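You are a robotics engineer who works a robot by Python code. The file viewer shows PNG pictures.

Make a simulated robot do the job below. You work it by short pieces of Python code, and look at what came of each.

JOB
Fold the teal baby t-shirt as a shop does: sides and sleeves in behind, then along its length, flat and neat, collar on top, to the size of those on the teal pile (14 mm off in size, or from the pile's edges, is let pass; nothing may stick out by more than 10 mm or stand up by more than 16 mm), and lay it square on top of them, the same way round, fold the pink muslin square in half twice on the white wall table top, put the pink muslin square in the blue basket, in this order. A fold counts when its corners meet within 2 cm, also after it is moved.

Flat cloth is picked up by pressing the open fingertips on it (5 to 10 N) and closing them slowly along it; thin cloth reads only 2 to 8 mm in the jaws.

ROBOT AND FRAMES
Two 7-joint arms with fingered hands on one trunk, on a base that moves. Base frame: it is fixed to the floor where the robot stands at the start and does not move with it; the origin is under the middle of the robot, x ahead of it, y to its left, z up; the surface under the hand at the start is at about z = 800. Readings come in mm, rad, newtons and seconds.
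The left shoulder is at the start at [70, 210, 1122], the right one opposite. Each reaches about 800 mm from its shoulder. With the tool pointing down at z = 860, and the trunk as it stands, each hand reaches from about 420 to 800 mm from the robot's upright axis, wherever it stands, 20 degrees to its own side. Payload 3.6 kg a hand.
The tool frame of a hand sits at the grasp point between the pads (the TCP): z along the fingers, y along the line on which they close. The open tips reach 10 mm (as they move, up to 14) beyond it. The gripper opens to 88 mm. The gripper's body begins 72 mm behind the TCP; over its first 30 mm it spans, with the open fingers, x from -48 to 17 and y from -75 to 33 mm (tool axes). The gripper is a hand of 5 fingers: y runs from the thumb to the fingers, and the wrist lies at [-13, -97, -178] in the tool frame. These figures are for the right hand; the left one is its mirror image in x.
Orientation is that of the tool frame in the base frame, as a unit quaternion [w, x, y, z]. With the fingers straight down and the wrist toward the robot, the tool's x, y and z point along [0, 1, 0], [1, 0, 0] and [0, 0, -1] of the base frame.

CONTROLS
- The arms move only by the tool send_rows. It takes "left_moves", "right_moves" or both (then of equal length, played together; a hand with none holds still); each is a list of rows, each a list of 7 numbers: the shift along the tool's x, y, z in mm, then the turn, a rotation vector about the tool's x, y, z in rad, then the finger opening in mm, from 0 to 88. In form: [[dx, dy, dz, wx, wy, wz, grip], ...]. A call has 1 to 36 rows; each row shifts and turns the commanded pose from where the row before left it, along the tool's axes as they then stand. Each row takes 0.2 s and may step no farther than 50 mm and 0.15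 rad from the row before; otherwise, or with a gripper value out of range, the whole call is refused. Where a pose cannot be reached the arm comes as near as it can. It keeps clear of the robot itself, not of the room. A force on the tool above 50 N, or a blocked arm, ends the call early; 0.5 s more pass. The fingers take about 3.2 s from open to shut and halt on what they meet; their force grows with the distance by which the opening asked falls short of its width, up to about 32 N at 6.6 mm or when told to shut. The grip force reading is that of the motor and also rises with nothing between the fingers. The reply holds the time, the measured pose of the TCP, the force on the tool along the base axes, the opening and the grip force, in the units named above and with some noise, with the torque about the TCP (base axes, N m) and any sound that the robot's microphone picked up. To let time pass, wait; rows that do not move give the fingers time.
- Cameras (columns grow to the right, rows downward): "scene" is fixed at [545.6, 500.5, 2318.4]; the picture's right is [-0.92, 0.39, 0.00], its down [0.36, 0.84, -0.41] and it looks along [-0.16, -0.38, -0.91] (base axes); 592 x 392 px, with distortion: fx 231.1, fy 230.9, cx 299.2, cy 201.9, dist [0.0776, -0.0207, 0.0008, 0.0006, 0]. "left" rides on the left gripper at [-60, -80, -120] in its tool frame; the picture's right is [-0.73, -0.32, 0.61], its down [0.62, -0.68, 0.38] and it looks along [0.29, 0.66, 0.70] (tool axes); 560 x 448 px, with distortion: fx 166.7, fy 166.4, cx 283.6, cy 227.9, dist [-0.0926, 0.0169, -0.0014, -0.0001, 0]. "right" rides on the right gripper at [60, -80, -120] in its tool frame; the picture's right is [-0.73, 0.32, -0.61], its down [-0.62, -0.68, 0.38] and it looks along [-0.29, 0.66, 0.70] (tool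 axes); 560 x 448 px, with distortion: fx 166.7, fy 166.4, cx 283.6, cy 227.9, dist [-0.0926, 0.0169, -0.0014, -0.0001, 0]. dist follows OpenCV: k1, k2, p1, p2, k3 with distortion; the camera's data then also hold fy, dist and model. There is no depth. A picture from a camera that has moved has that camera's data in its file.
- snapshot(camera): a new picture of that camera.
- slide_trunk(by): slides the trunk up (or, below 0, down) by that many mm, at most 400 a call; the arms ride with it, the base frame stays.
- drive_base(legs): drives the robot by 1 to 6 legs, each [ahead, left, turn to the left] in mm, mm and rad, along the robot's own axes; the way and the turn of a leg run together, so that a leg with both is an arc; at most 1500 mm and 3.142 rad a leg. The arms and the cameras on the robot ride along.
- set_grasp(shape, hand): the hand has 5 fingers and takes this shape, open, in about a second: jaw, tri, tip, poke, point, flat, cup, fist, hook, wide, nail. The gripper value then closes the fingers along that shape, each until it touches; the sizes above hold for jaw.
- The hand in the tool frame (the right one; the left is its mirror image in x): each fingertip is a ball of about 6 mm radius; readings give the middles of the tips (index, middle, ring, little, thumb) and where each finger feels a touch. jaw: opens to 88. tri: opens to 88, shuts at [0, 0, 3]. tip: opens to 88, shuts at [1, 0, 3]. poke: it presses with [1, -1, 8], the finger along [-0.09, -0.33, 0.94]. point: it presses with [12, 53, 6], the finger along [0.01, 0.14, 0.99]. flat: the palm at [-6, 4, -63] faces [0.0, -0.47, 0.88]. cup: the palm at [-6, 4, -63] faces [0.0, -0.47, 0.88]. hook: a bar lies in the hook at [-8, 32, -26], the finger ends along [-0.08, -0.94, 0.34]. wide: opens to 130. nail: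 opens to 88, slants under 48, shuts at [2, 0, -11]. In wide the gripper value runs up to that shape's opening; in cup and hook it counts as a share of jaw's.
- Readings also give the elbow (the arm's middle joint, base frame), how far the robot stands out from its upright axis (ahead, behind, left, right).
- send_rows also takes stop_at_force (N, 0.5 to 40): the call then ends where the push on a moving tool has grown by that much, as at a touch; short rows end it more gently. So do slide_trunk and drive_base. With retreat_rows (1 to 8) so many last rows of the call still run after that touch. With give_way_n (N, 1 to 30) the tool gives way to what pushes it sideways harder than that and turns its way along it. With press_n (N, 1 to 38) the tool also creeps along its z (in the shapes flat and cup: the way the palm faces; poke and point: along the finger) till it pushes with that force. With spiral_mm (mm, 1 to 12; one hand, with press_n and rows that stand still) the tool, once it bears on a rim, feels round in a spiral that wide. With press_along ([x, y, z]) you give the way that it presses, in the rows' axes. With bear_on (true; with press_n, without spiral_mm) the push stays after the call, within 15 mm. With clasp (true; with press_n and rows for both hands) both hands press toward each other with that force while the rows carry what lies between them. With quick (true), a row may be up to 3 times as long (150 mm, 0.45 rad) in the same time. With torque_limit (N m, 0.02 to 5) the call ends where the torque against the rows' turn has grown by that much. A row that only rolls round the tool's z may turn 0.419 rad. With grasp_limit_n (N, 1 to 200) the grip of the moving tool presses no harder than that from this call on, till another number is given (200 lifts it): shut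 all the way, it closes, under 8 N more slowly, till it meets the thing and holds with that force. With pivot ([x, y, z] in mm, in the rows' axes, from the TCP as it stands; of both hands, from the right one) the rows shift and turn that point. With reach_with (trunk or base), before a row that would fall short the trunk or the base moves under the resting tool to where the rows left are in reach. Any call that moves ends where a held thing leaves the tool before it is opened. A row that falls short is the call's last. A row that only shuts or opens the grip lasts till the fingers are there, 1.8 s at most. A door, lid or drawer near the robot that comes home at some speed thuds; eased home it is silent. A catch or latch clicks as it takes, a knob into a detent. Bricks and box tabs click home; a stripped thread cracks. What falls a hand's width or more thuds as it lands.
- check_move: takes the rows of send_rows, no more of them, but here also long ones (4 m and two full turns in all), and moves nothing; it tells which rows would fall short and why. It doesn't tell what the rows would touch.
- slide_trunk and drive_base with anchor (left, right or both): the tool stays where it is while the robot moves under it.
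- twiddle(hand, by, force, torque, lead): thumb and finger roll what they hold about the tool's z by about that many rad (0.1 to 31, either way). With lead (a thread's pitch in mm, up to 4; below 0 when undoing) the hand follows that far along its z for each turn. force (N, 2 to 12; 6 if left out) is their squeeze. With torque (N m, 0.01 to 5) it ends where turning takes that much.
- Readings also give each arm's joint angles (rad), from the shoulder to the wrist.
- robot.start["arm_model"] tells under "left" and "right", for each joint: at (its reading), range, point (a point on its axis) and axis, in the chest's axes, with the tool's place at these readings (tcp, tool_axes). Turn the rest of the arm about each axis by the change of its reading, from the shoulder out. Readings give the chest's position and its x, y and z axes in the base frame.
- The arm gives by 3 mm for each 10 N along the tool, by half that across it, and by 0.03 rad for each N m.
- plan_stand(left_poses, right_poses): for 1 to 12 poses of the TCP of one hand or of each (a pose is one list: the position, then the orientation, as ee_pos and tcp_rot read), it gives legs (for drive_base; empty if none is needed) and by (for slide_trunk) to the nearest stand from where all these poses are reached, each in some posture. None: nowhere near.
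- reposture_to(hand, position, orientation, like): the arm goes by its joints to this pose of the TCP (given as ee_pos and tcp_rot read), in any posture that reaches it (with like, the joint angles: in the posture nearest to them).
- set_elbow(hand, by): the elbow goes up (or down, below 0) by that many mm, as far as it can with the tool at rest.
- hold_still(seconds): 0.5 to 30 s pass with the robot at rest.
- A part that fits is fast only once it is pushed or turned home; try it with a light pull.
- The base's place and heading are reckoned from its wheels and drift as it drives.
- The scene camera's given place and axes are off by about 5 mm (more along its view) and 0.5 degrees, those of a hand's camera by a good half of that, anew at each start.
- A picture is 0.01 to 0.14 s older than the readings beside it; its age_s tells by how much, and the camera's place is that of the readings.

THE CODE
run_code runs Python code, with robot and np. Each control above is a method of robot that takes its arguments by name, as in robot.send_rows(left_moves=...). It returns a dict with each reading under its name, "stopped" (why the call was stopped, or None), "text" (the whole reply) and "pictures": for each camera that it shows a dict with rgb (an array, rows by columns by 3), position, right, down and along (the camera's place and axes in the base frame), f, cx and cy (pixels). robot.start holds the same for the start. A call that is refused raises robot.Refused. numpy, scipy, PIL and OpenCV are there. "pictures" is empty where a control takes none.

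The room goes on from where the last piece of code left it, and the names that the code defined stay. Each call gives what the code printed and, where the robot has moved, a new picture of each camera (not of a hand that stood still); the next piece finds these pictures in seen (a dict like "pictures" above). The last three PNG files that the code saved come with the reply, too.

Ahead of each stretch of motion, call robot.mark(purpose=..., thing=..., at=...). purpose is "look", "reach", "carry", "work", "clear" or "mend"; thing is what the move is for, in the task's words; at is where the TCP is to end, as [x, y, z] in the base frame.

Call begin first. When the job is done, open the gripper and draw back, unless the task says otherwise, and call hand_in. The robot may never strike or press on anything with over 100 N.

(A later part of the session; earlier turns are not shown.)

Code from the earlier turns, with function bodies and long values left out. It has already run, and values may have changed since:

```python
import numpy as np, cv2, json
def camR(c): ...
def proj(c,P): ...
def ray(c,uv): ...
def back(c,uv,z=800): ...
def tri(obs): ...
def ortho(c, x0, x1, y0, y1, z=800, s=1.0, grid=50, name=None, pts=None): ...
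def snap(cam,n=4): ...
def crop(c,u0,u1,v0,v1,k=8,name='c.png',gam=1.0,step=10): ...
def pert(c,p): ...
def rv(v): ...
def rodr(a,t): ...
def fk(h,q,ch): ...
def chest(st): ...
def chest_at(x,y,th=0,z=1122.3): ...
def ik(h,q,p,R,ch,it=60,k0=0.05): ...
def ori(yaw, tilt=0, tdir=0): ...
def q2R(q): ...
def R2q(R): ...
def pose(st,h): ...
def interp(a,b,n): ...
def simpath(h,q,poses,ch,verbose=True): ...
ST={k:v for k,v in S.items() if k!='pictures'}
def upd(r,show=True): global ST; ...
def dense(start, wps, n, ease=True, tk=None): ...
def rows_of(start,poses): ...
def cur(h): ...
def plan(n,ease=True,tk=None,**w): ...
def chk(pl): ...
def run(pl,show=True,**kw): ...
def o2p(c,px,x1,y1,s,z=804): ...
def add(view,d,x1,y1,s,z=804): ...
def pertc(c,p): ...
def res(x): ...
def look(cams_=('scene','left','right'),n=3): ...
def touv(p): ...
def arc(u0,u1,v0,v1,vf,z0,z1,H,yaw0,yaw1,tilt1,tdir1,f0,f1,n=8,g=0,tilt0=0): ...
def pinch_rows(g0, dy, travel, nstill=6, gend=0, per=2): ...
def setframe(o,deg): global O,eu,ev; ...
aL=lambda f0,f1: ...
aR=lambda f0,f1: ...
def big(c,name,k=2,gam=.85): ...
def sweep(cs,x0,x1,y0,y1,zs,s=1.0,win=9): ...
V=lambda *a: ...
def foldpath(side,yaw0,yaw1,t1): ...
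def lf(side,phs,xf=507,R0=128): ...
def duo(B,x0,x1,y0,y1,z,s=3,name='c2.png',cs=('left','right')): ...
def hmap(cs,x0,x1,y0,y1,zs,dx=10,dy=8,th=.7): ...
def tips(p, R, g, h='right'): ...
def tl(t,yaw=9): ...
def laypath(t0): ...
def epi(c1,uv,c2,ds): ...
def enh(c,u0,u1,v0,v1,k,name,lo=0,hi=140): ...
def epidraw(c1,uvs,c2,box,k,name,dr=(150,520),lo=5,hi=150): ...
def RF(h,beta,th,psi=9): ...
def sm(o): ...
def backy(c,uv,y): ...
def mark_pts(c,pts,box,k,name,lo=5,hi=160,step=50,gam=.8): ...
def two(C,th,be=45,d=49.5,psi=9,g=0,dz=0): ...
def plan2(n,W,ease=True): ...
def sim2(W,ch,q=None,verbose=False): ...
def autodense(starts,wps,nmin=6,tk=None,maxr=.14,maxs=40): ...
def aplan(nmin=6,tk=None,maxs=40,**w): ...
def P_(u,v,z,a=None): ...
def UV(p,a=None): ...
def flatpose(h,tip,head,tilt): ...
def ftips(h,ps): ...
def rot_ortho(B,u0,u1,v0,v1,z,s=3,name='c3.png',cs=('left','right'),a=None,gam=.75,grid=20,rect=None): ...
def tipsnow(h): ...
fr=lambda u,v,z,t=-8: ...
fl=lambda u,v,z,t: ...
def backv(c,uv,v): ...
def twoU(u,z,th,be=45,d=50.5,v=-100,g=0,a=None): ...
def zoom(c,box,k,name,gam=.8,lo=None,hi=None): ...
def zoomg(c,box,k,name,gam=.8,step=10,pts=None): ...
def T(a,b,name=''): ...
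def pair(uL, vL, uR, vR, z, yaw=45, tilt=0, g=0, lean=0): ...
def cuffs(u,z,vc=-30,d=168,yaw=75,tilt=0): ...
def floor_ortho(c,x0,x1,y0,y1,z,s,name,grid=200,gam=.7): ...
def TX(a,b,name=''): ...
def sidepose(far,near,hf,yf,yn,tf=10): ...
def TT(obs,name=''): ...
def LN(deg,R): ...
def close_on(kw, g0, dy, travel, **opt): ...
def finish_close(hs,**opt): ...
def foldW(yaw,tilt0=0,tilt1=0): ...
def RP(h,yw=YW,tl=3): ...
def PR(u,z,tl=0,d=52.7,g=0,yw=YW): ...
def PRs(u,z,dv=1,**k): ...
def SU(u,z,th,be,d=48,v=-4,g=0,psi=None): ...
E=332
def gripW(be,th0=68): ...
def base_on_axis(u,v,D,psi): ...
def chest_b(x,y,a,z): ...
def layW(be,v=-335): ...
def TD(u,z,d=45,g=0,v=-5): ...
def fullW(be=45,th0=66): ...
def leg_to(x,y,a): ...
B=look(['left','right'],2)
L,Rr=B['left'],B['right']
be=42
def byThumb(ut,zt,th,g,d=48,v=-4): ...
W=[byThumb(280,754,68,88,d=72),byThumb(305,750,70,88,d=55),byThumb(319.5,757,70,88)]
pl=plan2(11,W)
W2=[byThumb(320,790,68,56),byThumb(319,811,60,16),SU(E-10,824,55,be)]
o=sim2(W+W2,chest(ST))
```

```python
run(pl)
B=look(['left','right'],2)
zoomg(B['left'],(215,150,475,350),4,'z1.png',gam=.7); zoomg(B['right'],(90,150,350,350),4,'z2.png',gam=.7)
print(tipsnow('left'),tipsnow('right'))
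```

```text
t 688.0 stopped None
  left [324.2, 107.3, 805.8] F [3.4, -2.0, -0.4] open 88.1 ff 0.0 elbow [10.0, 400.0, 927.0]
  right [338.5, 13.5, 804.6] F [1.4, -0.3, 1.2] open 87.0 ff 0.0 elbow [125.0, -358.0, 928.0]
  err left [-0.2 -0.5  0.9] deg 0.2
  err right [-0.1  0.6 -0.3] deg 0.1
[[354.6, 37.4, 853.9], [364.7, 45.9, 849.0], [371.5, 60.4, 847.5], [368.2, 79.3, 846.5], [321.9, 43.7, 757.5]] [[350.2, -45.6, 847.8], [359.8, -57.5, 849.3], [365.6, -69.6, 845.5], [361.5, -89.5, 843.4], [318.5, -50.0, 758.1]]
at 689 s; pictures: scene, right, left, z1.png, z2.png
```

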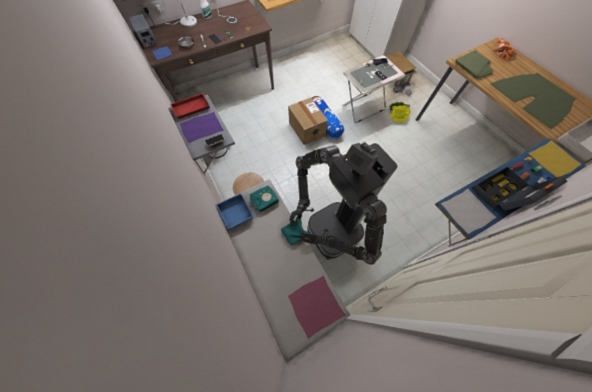

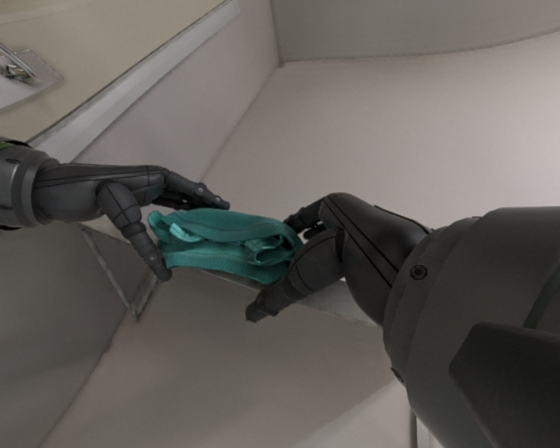

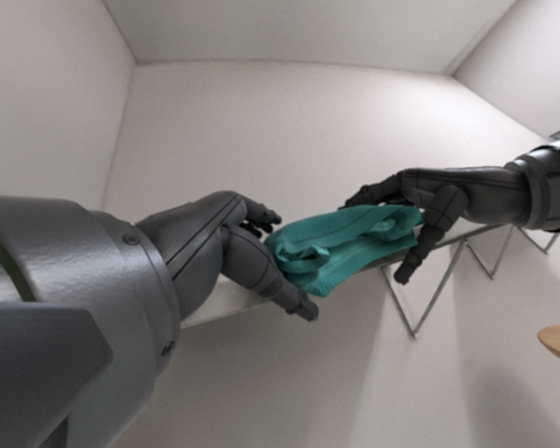

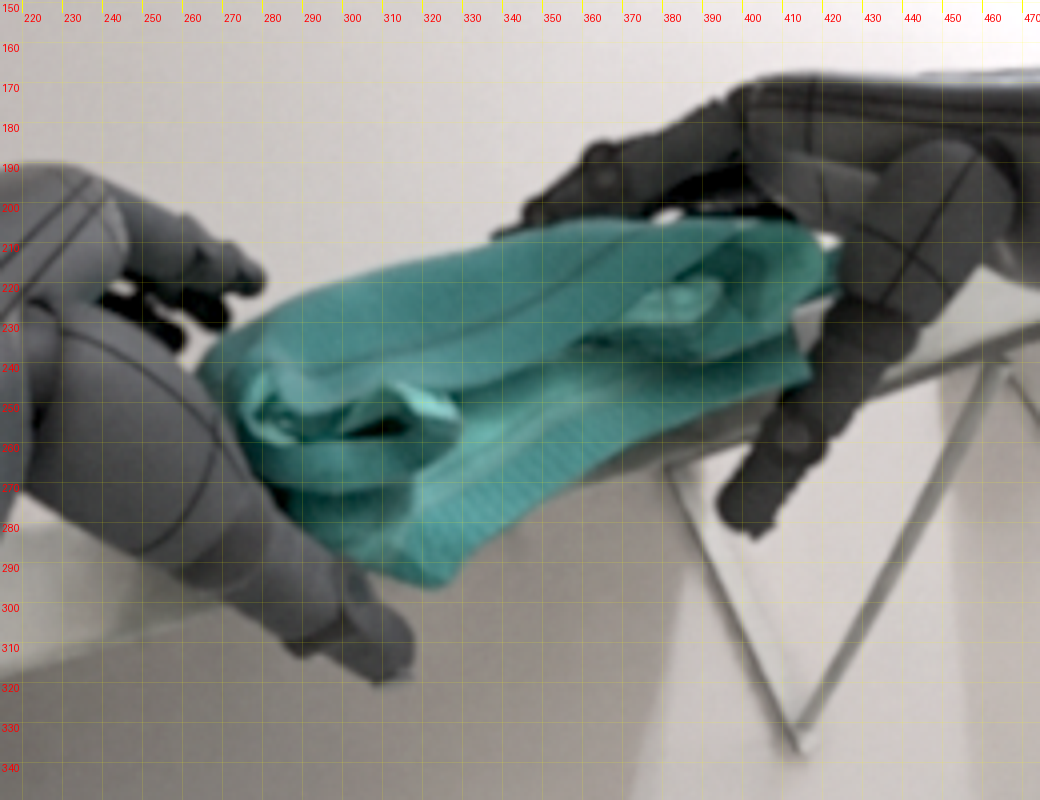

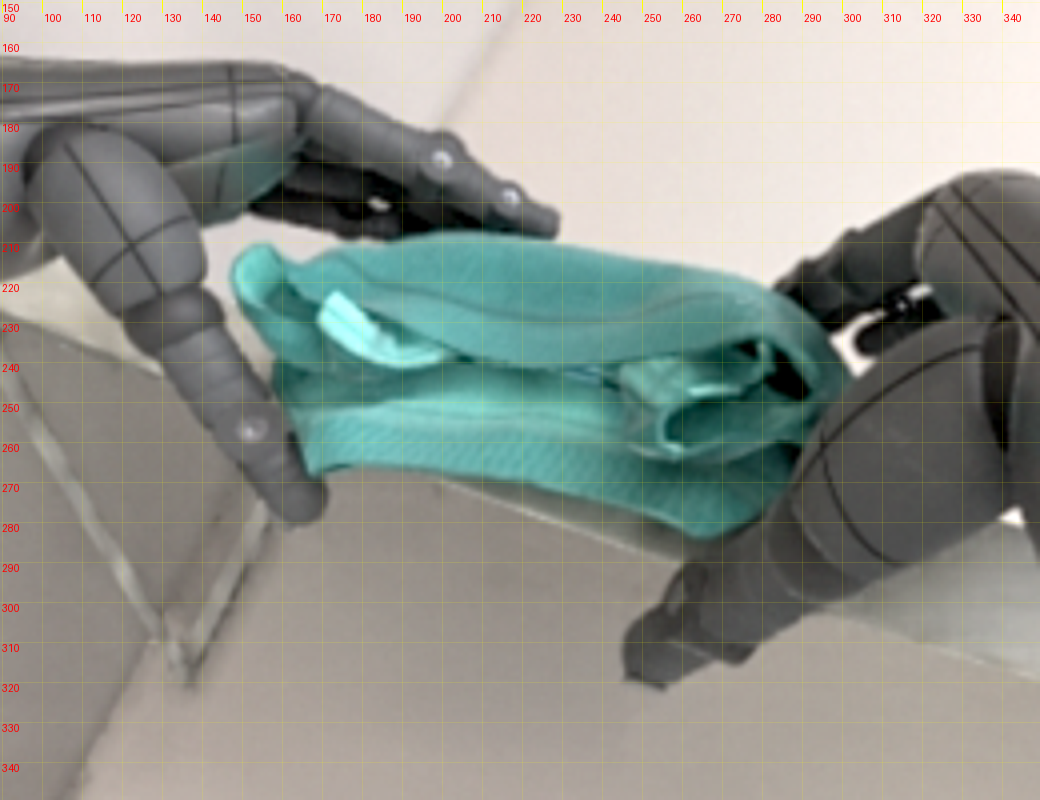

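```python
W=[byThumb(319,776,70,66),byThumb(316.5,795,67,42),byThumb(315,806,63,24)]
pl=plan(13,ease=False,tk=[0,22,46,64],**{h:[w[h] for w in W] for h in ('left','right')}); chk(pl)
run(pl,grasp_limit_n=8)
B=look(['left','right'],2)
zoomg(B['left'],(215,150,475,330),4,'z1.png',gam=.7); zoomg(B['right'],(90,150,350,330),4,'z2.png',gam=.7)
print(tipsnow('left'),tipsnow('right'))
```

```text
left_moves max step 2.0 rot 0.019
right_moves max step 2.4 rot 0.019
every row is in reach
left fingertips at the last pose, as now bent (base frame): [[333.0, 103.0, 868.0], [341.0, 114.0, 863.0], [345.0, 128.0, 860.0], [338.0, 147.0, 860.0], [290.0, 102.0, 778.0]]
right fingertips at the last pose, as now bent (base frame): [[344.0, 19.0, 865.0], [357.0, 9.0, 864.0], [364.0, -1.0, 861.0], [363.0, -21.0, 859.0], [304.0, 8.0, 778.0]]
t 694.4 stopped None
  left [311.7, 105.5, 822.6] F [3.3, -2.0, -0.6] open 21.8 ff 3.9 elbow [-6.0, 418.0, 938.0]
  right [325.7, 10.3, 823.3] F [1.5, 0.3, 1.7] open 24.1 ff 6.8 elbow [115.0, -381.0, 941.0]
  err left [ 0.4  0.2 -0.3] deg 0.2
  err right [ 0.2 -0.1  0.4] deg 0.2
[[330.2, 38.3, 834.3], [339.7, 49.5, 832.1], [346.6, 59.9, 826.7], [348.4, 76.8, 827.1], [320.0, 43.7, 813.7]] [[326.3, -47.0, 836.7], [335.0, -58.5, 834.9], [340.5, -69.7, 829.3], [342.6, -86.6, 831.2], [317.8, -51.0, 815.2]]
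at 695 s; pictures: scene, right, left, z1.png, z2.png
```

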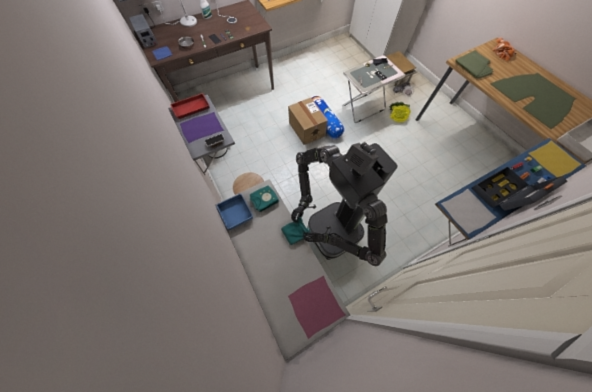

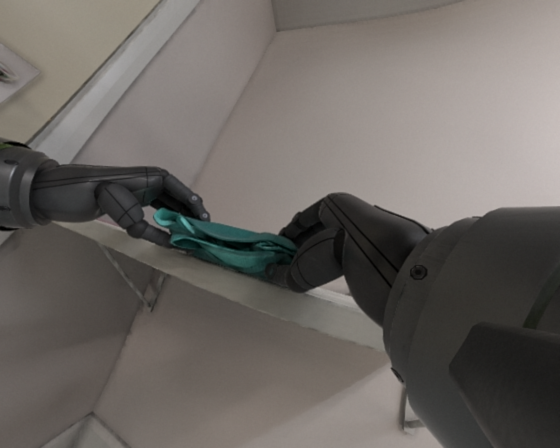

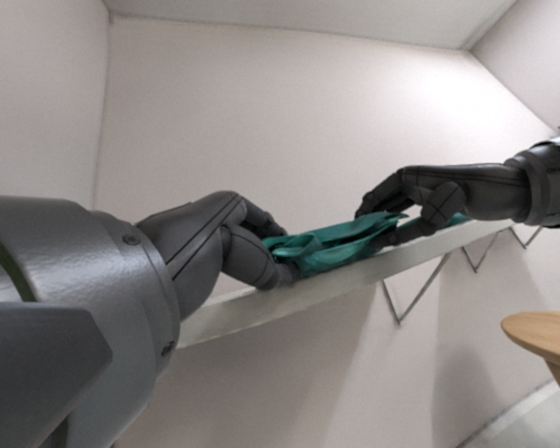

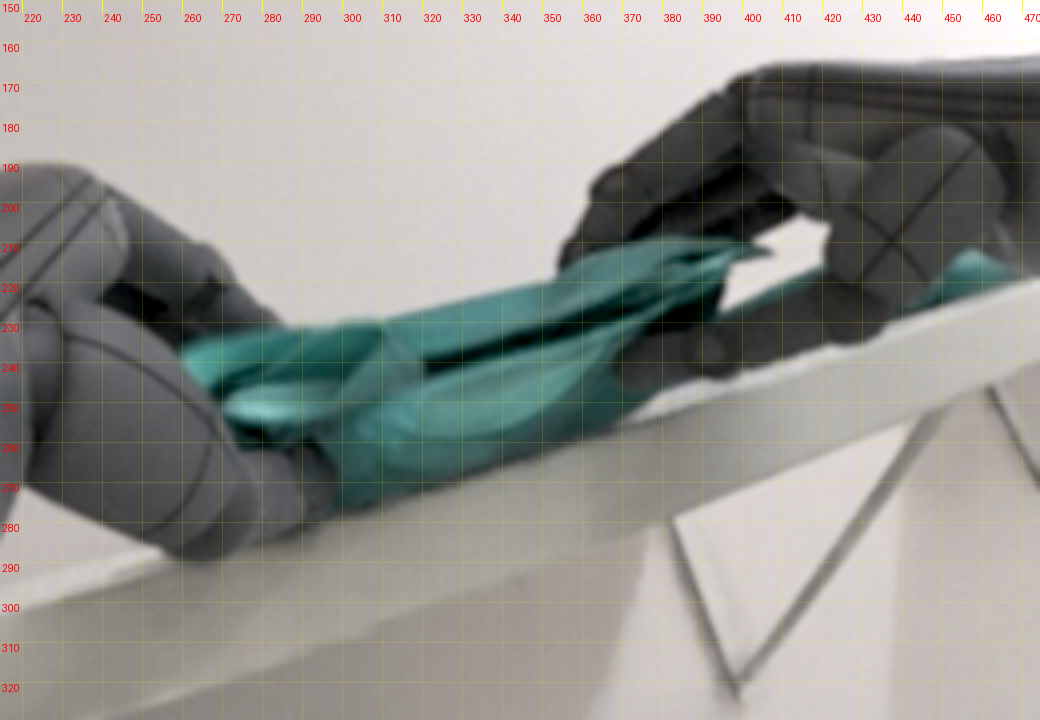

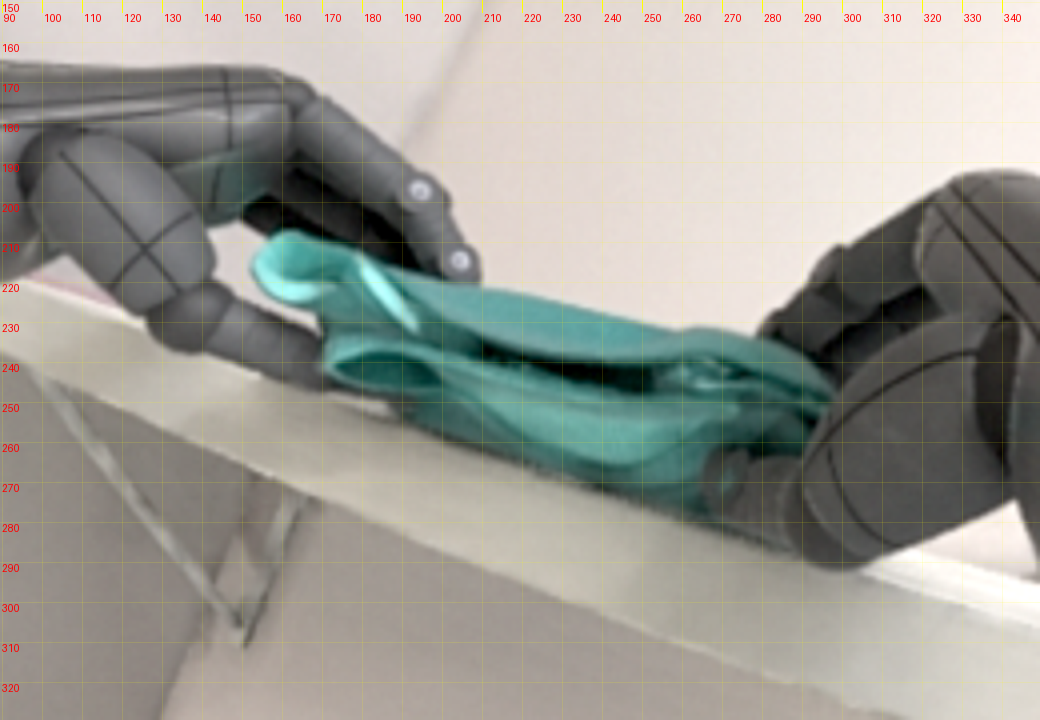

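```python
rows=[[0,0,0,0,0,0,0]]*5
r=robot.send_rows(left_moves=rows,right_moves=rows,grasp_limit_n=9); upd(r)
finish_close(['left','right'],grasp_limit_n=9)
print(tipsnow('left'),tipsnow('right'))
B=look(['left','right','scene'],2)
zoomg(B['left'],(215,150,475,330),4,'z1.png',gam=.7); zoomg(B['right'],(90,150,350,330),4,'z2.png',gam=.7)
W=[SU(330,850,50,be),SU(362,905,28,be),SU(395,962,6,be),SU(400,990,0,be)]
pl=plan2(16,W); chk(pl); o=sim2(W,chest(ST)); print(sm(o['left']),sm(o['right']))
```

```text
t 697.3 stopped None
  left [311.7, 105.6, 822.6] F [3.4, -1.7, -0.4] open 7.5 ff 9.0 elbow [-6.0, 418.0, 938.0]
  right [325.7, 10.3, 823.3] F [1.6, -0.1, 1.6] open 8.8 ff 9.4 elbow [115.0, -381.0, 941.0]
[[329.7, 38.3, 830.5], [338.1, 47.5, 827.0], [344.2, 60.6, 819.1], [344.6, 76.7, 819.7], [322.2, 42.3, 813.8]] [[325.8, -45.6, 832.7], [332.7, -57.6, 828.5], [337.3, -69.9, 820.9], [338.6, -86.6, 822.3], [319.5, -51.2, 815.8]]
left_moves max step 20.7 rot 0.120
right_moves max step 20.8 rot 0.120
every row is in reach
left fingertips at the last pose, as now bent (base frame): [[395.0, 115.0, 991.0], [394.0, 125.0, 981.0], [388.0, 138.0, 974.0], [386.0, 153.0, 974.0], [377.0, 116.0, 989.0]]
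right fingertips at the last pose, as now bent (base frame): [[409.0, 32.0, 991.0], [411.0, 22.0, 982.0], [408.0, 9.0, 975.0], [412.0, -7.0, 974.0], [392.0, 25.0, 989.0]]
0/0.45 0/0.23 0/0.24 0/0.27 0/0.45 0/0.23 0/0.25 0/0.27
at 697 s; pictures: scene, right, left, z1.png, z2.png
```

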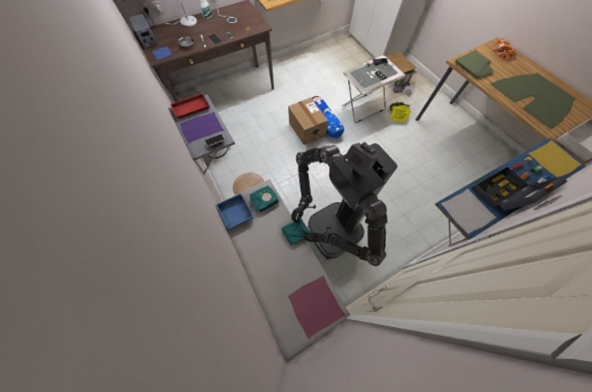

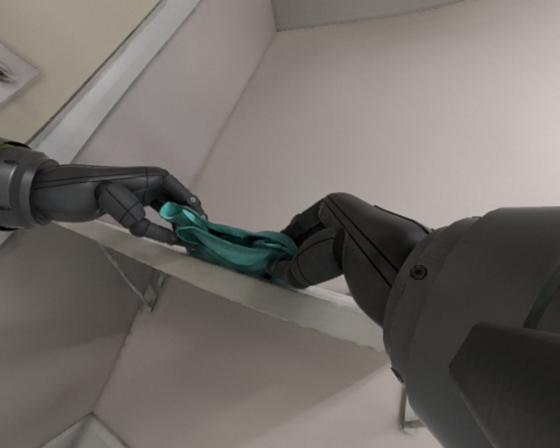

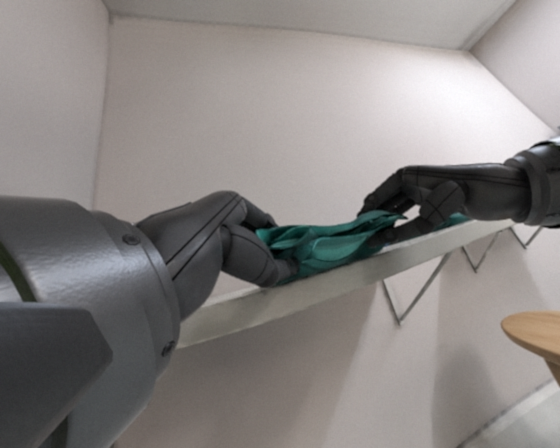

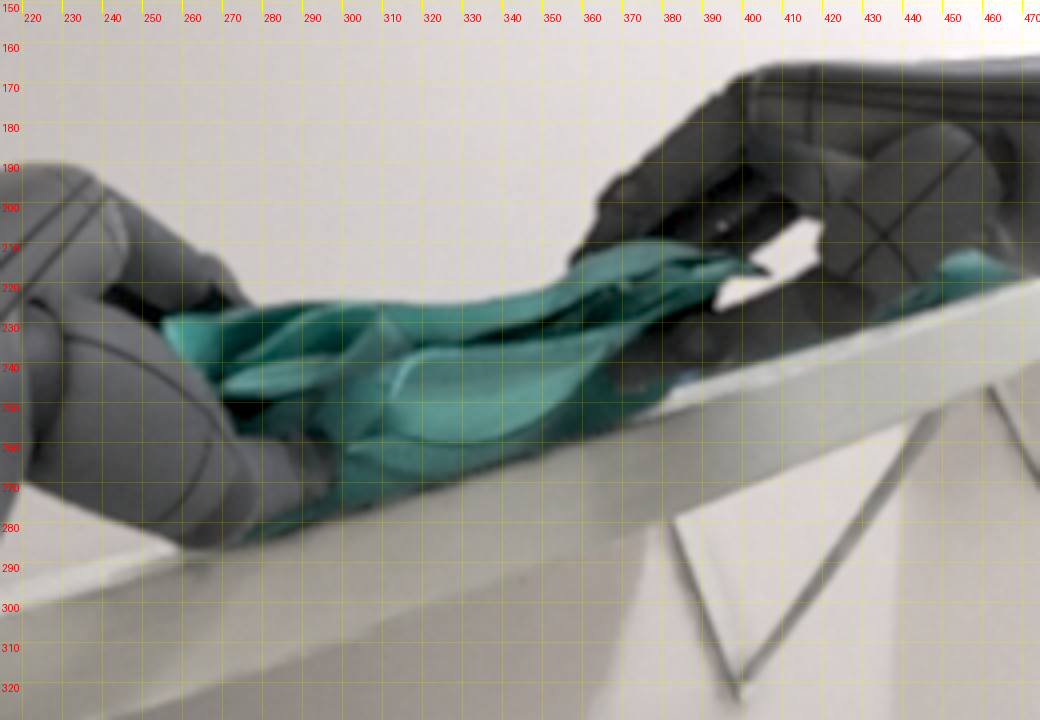

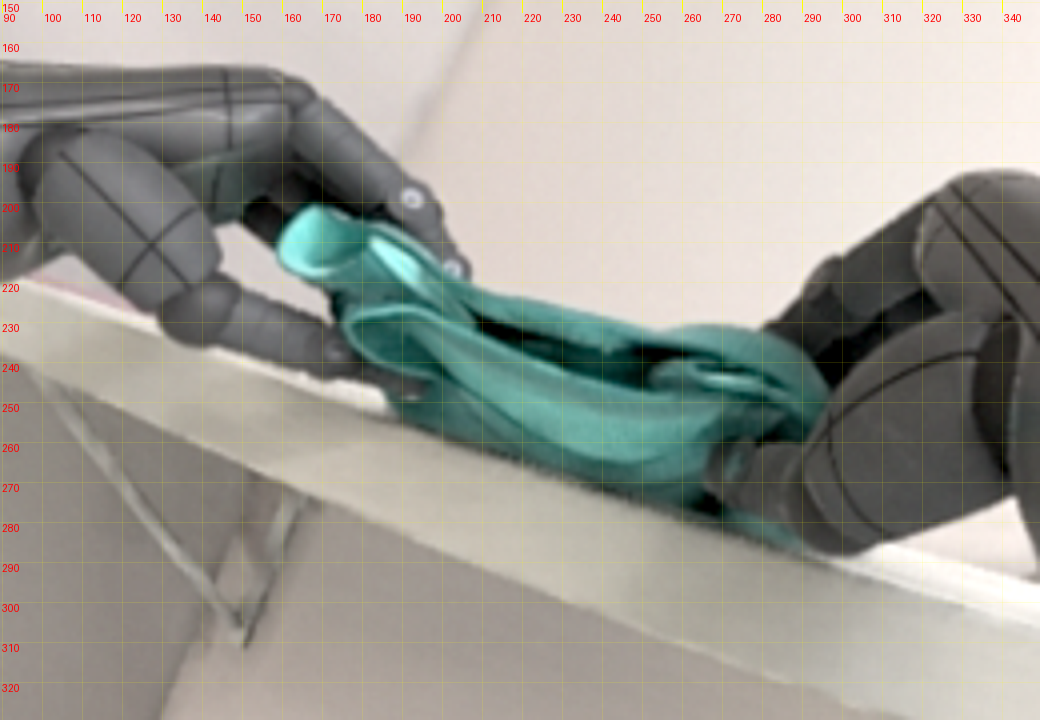

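```python
robot.mark(purpose='carry',thing='folded teal baby t-shirt',at=P_(462,-336,860).round().tolist())
W=[SU(332,852,50,be,48.3),SU(364,905,28,be,48.6),SU(396,952,8,be,49),SU(402,988,0,be,49)]
pl=plan2(18,W); run(pl)
B=look(['left','right','scene'],3)
big(B['left'],'l.png'); big(B['right'],'r.png')
```

```text
t 701.6 stopped None
  left [387.5, 121.0, 988.3] F [1.7, -1.3, -1.9] open 7.1 ff 9.1 elbow [111.0, 478.0, 1093.1]
  right [402.7, 24.7, 987.7] F [1.4, 1.0, 0.4] open 4.4 ff 8.8 elbow [247.0, -399.0, 1095.0]
  err left [-0.6 -0.2  0.3] deg 0.3
  err right [ 0.1  0.4 -0.3] deg 0.1
at 703 s; pictures: scene, right, left, l.png, r.png
```

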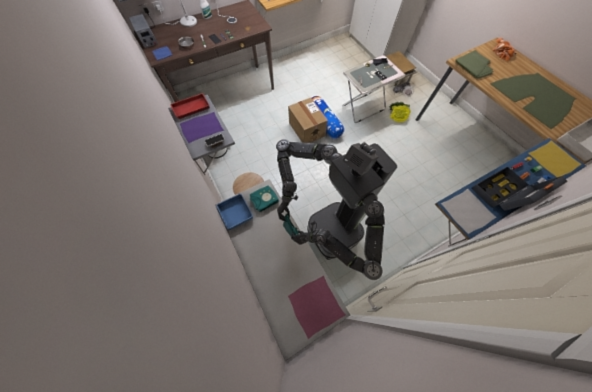

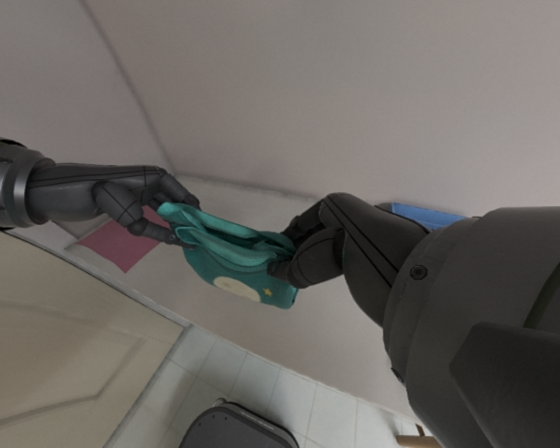

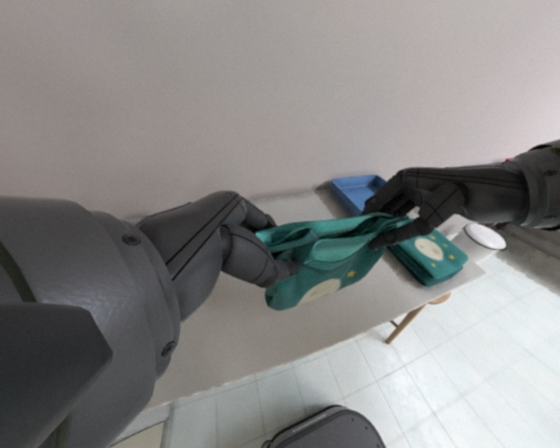

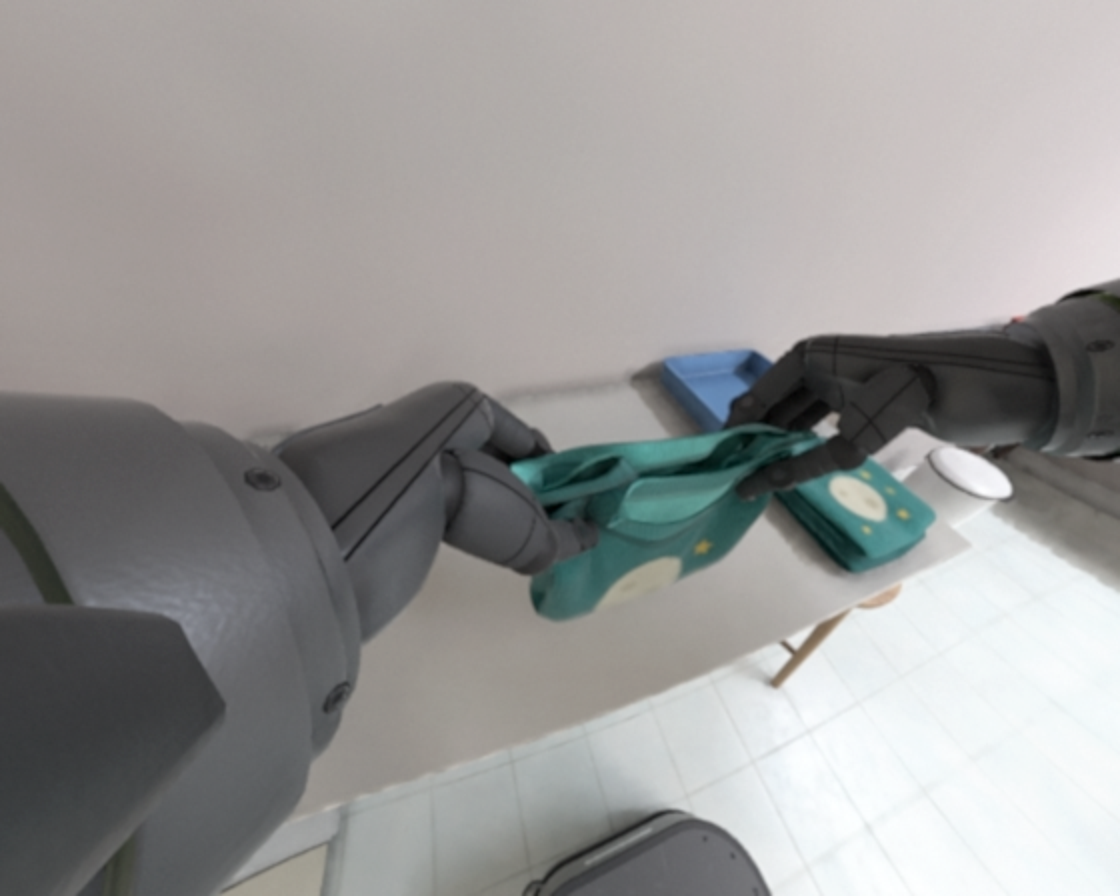

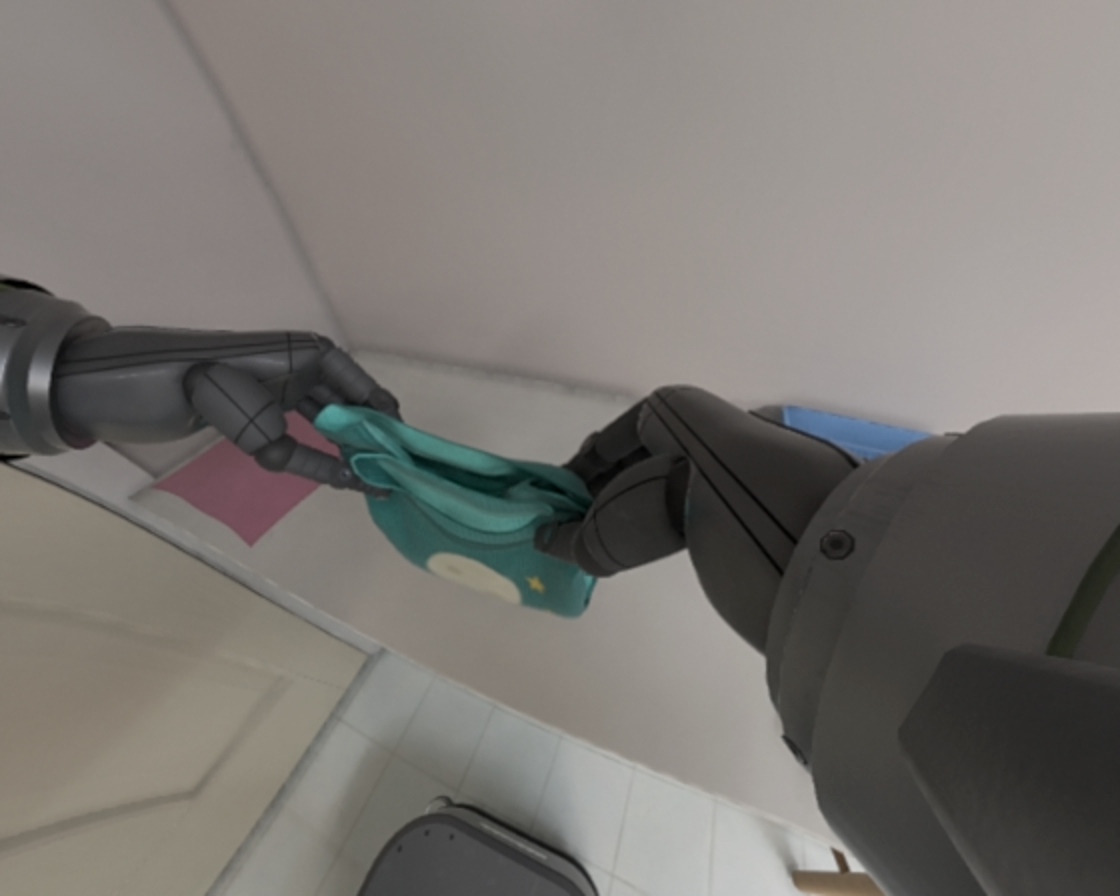

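```python
zoomg(B['left'],(245,190,485,320),5,'z1.png',gam=.7); zoomg(B['right'],(140,185,320,320),6,'z2.png',gam=.7)
print(tipsnow('left'),tipsnow('right'))
rot_ortho(B,290,560,-440,-230,[836,836],s=2.5,name='o.png',cs=('left','scene'))
```

```text
[[411.3, 38.8, 989.0], [412.2, 48.8, 979.5], [408.3, 61.7, 972.4], [408.8, 77.5, 972.0], [393.4, 43.4, 987.1]] [[408.1, -47.5, 988.8], [409.1, -57.6, 979.1], [403.3, -68.8, 971.9], [403.4, -84.9, 971.8], [390.6, -51.7, 985.6]]
at 703 s; pictures: z1.png, z2.png, o.png
```

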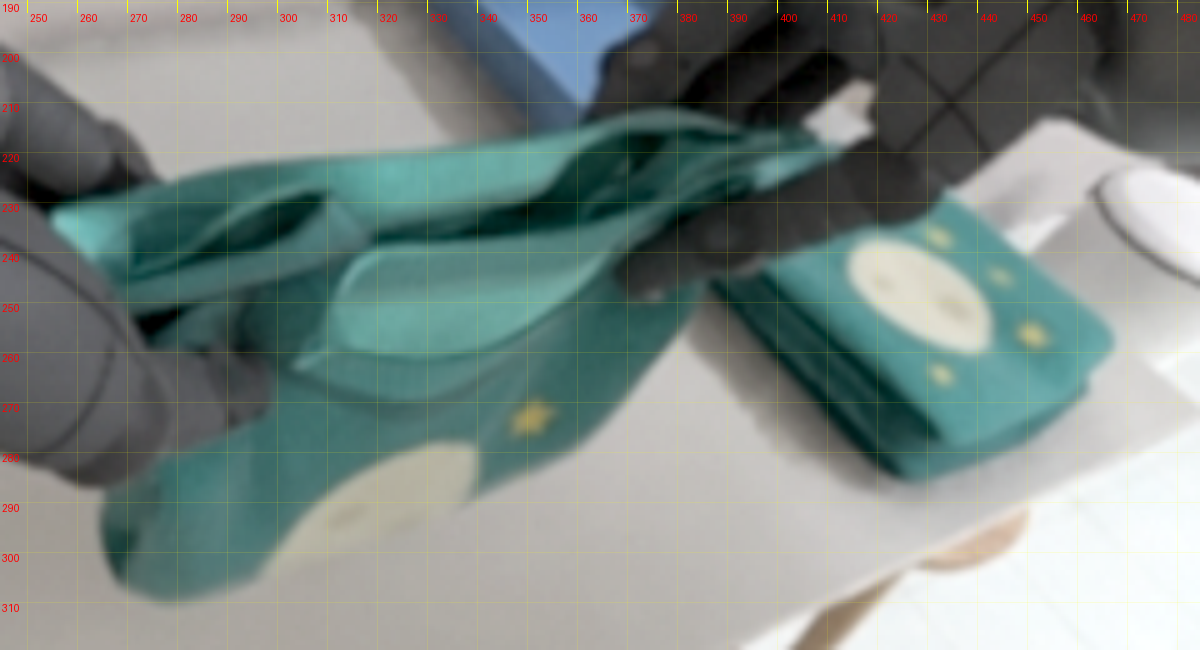

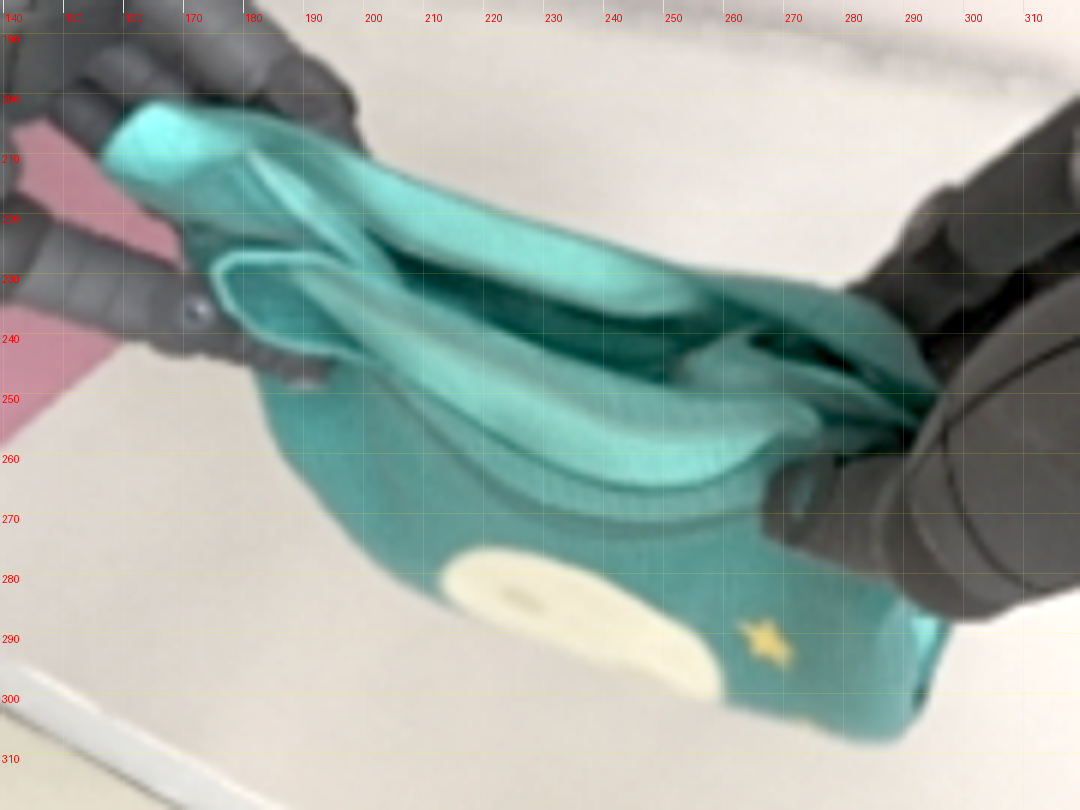

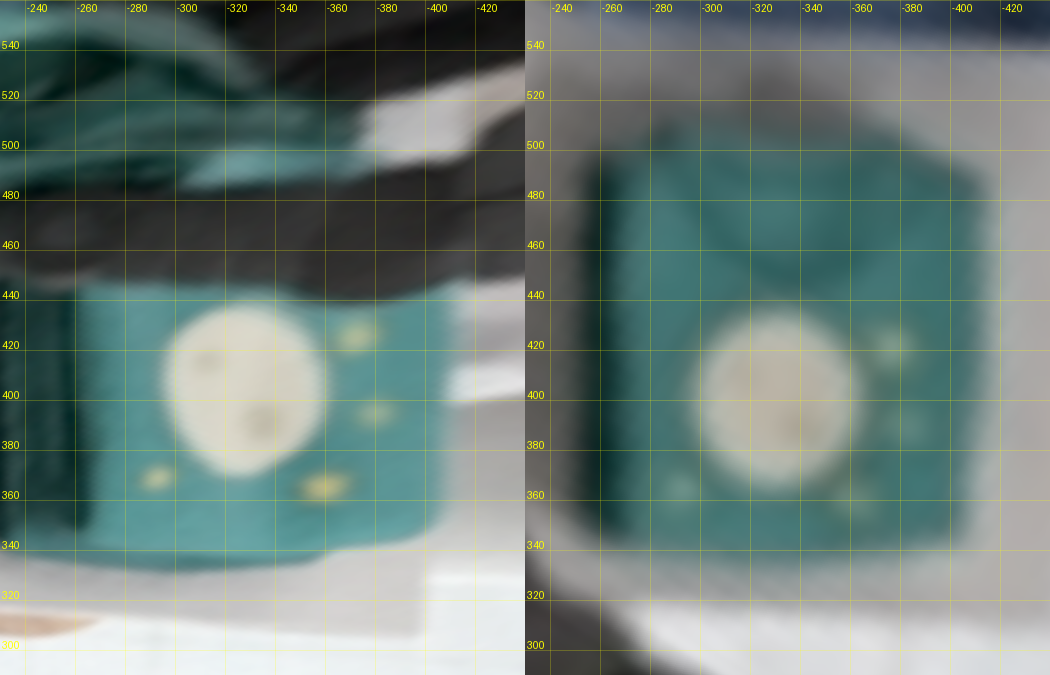

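```python
VP=-335
def LY(u,z,th,d=49,g=0,v=None,psi=10): return SU(u,z,th,be,d,VP+(u-420)*-0.0175 if v is None else v,g,psi)
Wl=[LY(350,988,0),LY(360,960,-5),LY(420,925,-28),LY(465,862,-50),LY(480,866,-50,d=80)]
qcur={h:np.array(ST[h+'_joint angles']) for h in ('left','right')}
for D in (450,475,500):
    for cz in (1172,1220):
        ch=chest_b(*base_on_axis(350,VP,D,10),cz); o=sim2(Wl,ch,qcur); print(D,cz,sm(o['left']),'|',sm(o['right']))
print(o['right'][1][3][3],o['right'][3][3][3], base_on_axis(350,VP,475,10))
S=B['scene']
for nm,uv,z in (('stool',(247,184),450),('stool l',(222,210),450),('box',(292,163),0),('side table',(221,165),750)):
    print(nm,back(S,np.array(uv,float),z).round())
zoomg(S,(200,130,360,290),6,'z.png')
```

```text
450 1172 0/0.18 0/0.28 0/0.47 0/0.23 0/0.18 | 0/0.18 0/0.28 0/0.47 0/0.23 0/0.18
450 1220 0/0.23 0/0.34 0/0.54 0/0.26 0/0.20 | 0/0.23 0/0.34 0/0.55 0/0.26 0/0.20
475 1172 0/0.27 0/0.37 0/0.46 0/0.18 0/0.11 | 0/0.27 0/0.37 0/0.47 0/0.18 0/0.12
475 1220 0/0.32 0/0.43 0/0.54 0/0.20 0/0.11 | 0/0.32 0/0.43 0/0.55 0/0.20 0/0.11
500 1172 0/0.37 0/0.47 0/0.45 0/0.10 9/0.04 | 0/0.37 0/0.47 0/0.46 0/0.10 9/0.04
500 1220 0/0.42 0/0.53 0/0.52 10/0.13 24/0.02 | 0/0.42 0/0.53 0/0.53 10/0.14 24/0.02
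[ 252.2 -718.6 1111.6] [ 306.  -484.6 1113.7] (np.float64(-60.29315502297385), np.float64(-344.54484246496867), np.float64(0.17453292519943295))
stool [[ 551. -630.  450.]]
stool l [[ 827. -464.  450.]]
box [[ -28. -973.    0.]]
side table [[ 686. -689.  750.]]
at 703 s; pictures: z.png
```

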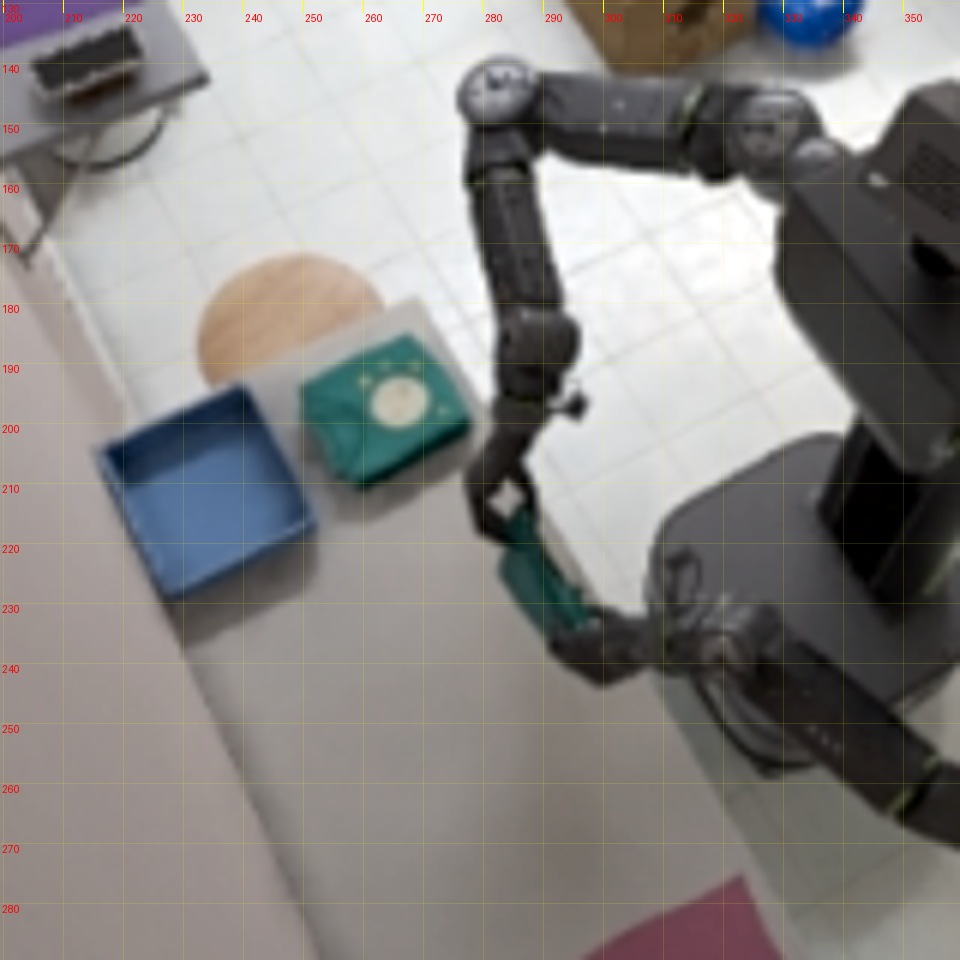

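```python
lg=leg_to(*base_on_axis(350,VP+1,460,10)); print(lg)
r=robot.drive_base(legs=[lg]); upd(r); print(ST['robot x, y, heading'],ST['chest position'],UV(cur('left')[0]),UV(cur('right')[0]))
B=look(['left','right','scene'],4)
big(B['left'],'l.png'); big(B['right'],'r.png')
rot_ortho(B,290,580,-440,-230,[836,836],s=2.5,name='o.png')
```

```text
[-26.48399022593816, -344.86332979274425, 0.028532925199432957]
t 705.5 stopped None
  left [413.6, -212.0, 988.3] F [1.8, -0.9, -1.3] open 7.1 ff 8.9 elbow [126.9, 138.0, 1093.0]
  right [431.5, -308.0, 988.0] F [0.8, 1.0, 0.4] open 4.4 ff 9.1 elbow [287.0, -735.0, 1095.0]
[-45.1, -340.8, 0.173] [-40.9, -344.9, 1172.0] [ 365.5 -287.   988.3] [ 364.8 -384.7  988. ]
at 706 s; pictures: scene, right, left, l.png, r.png, o.png
```

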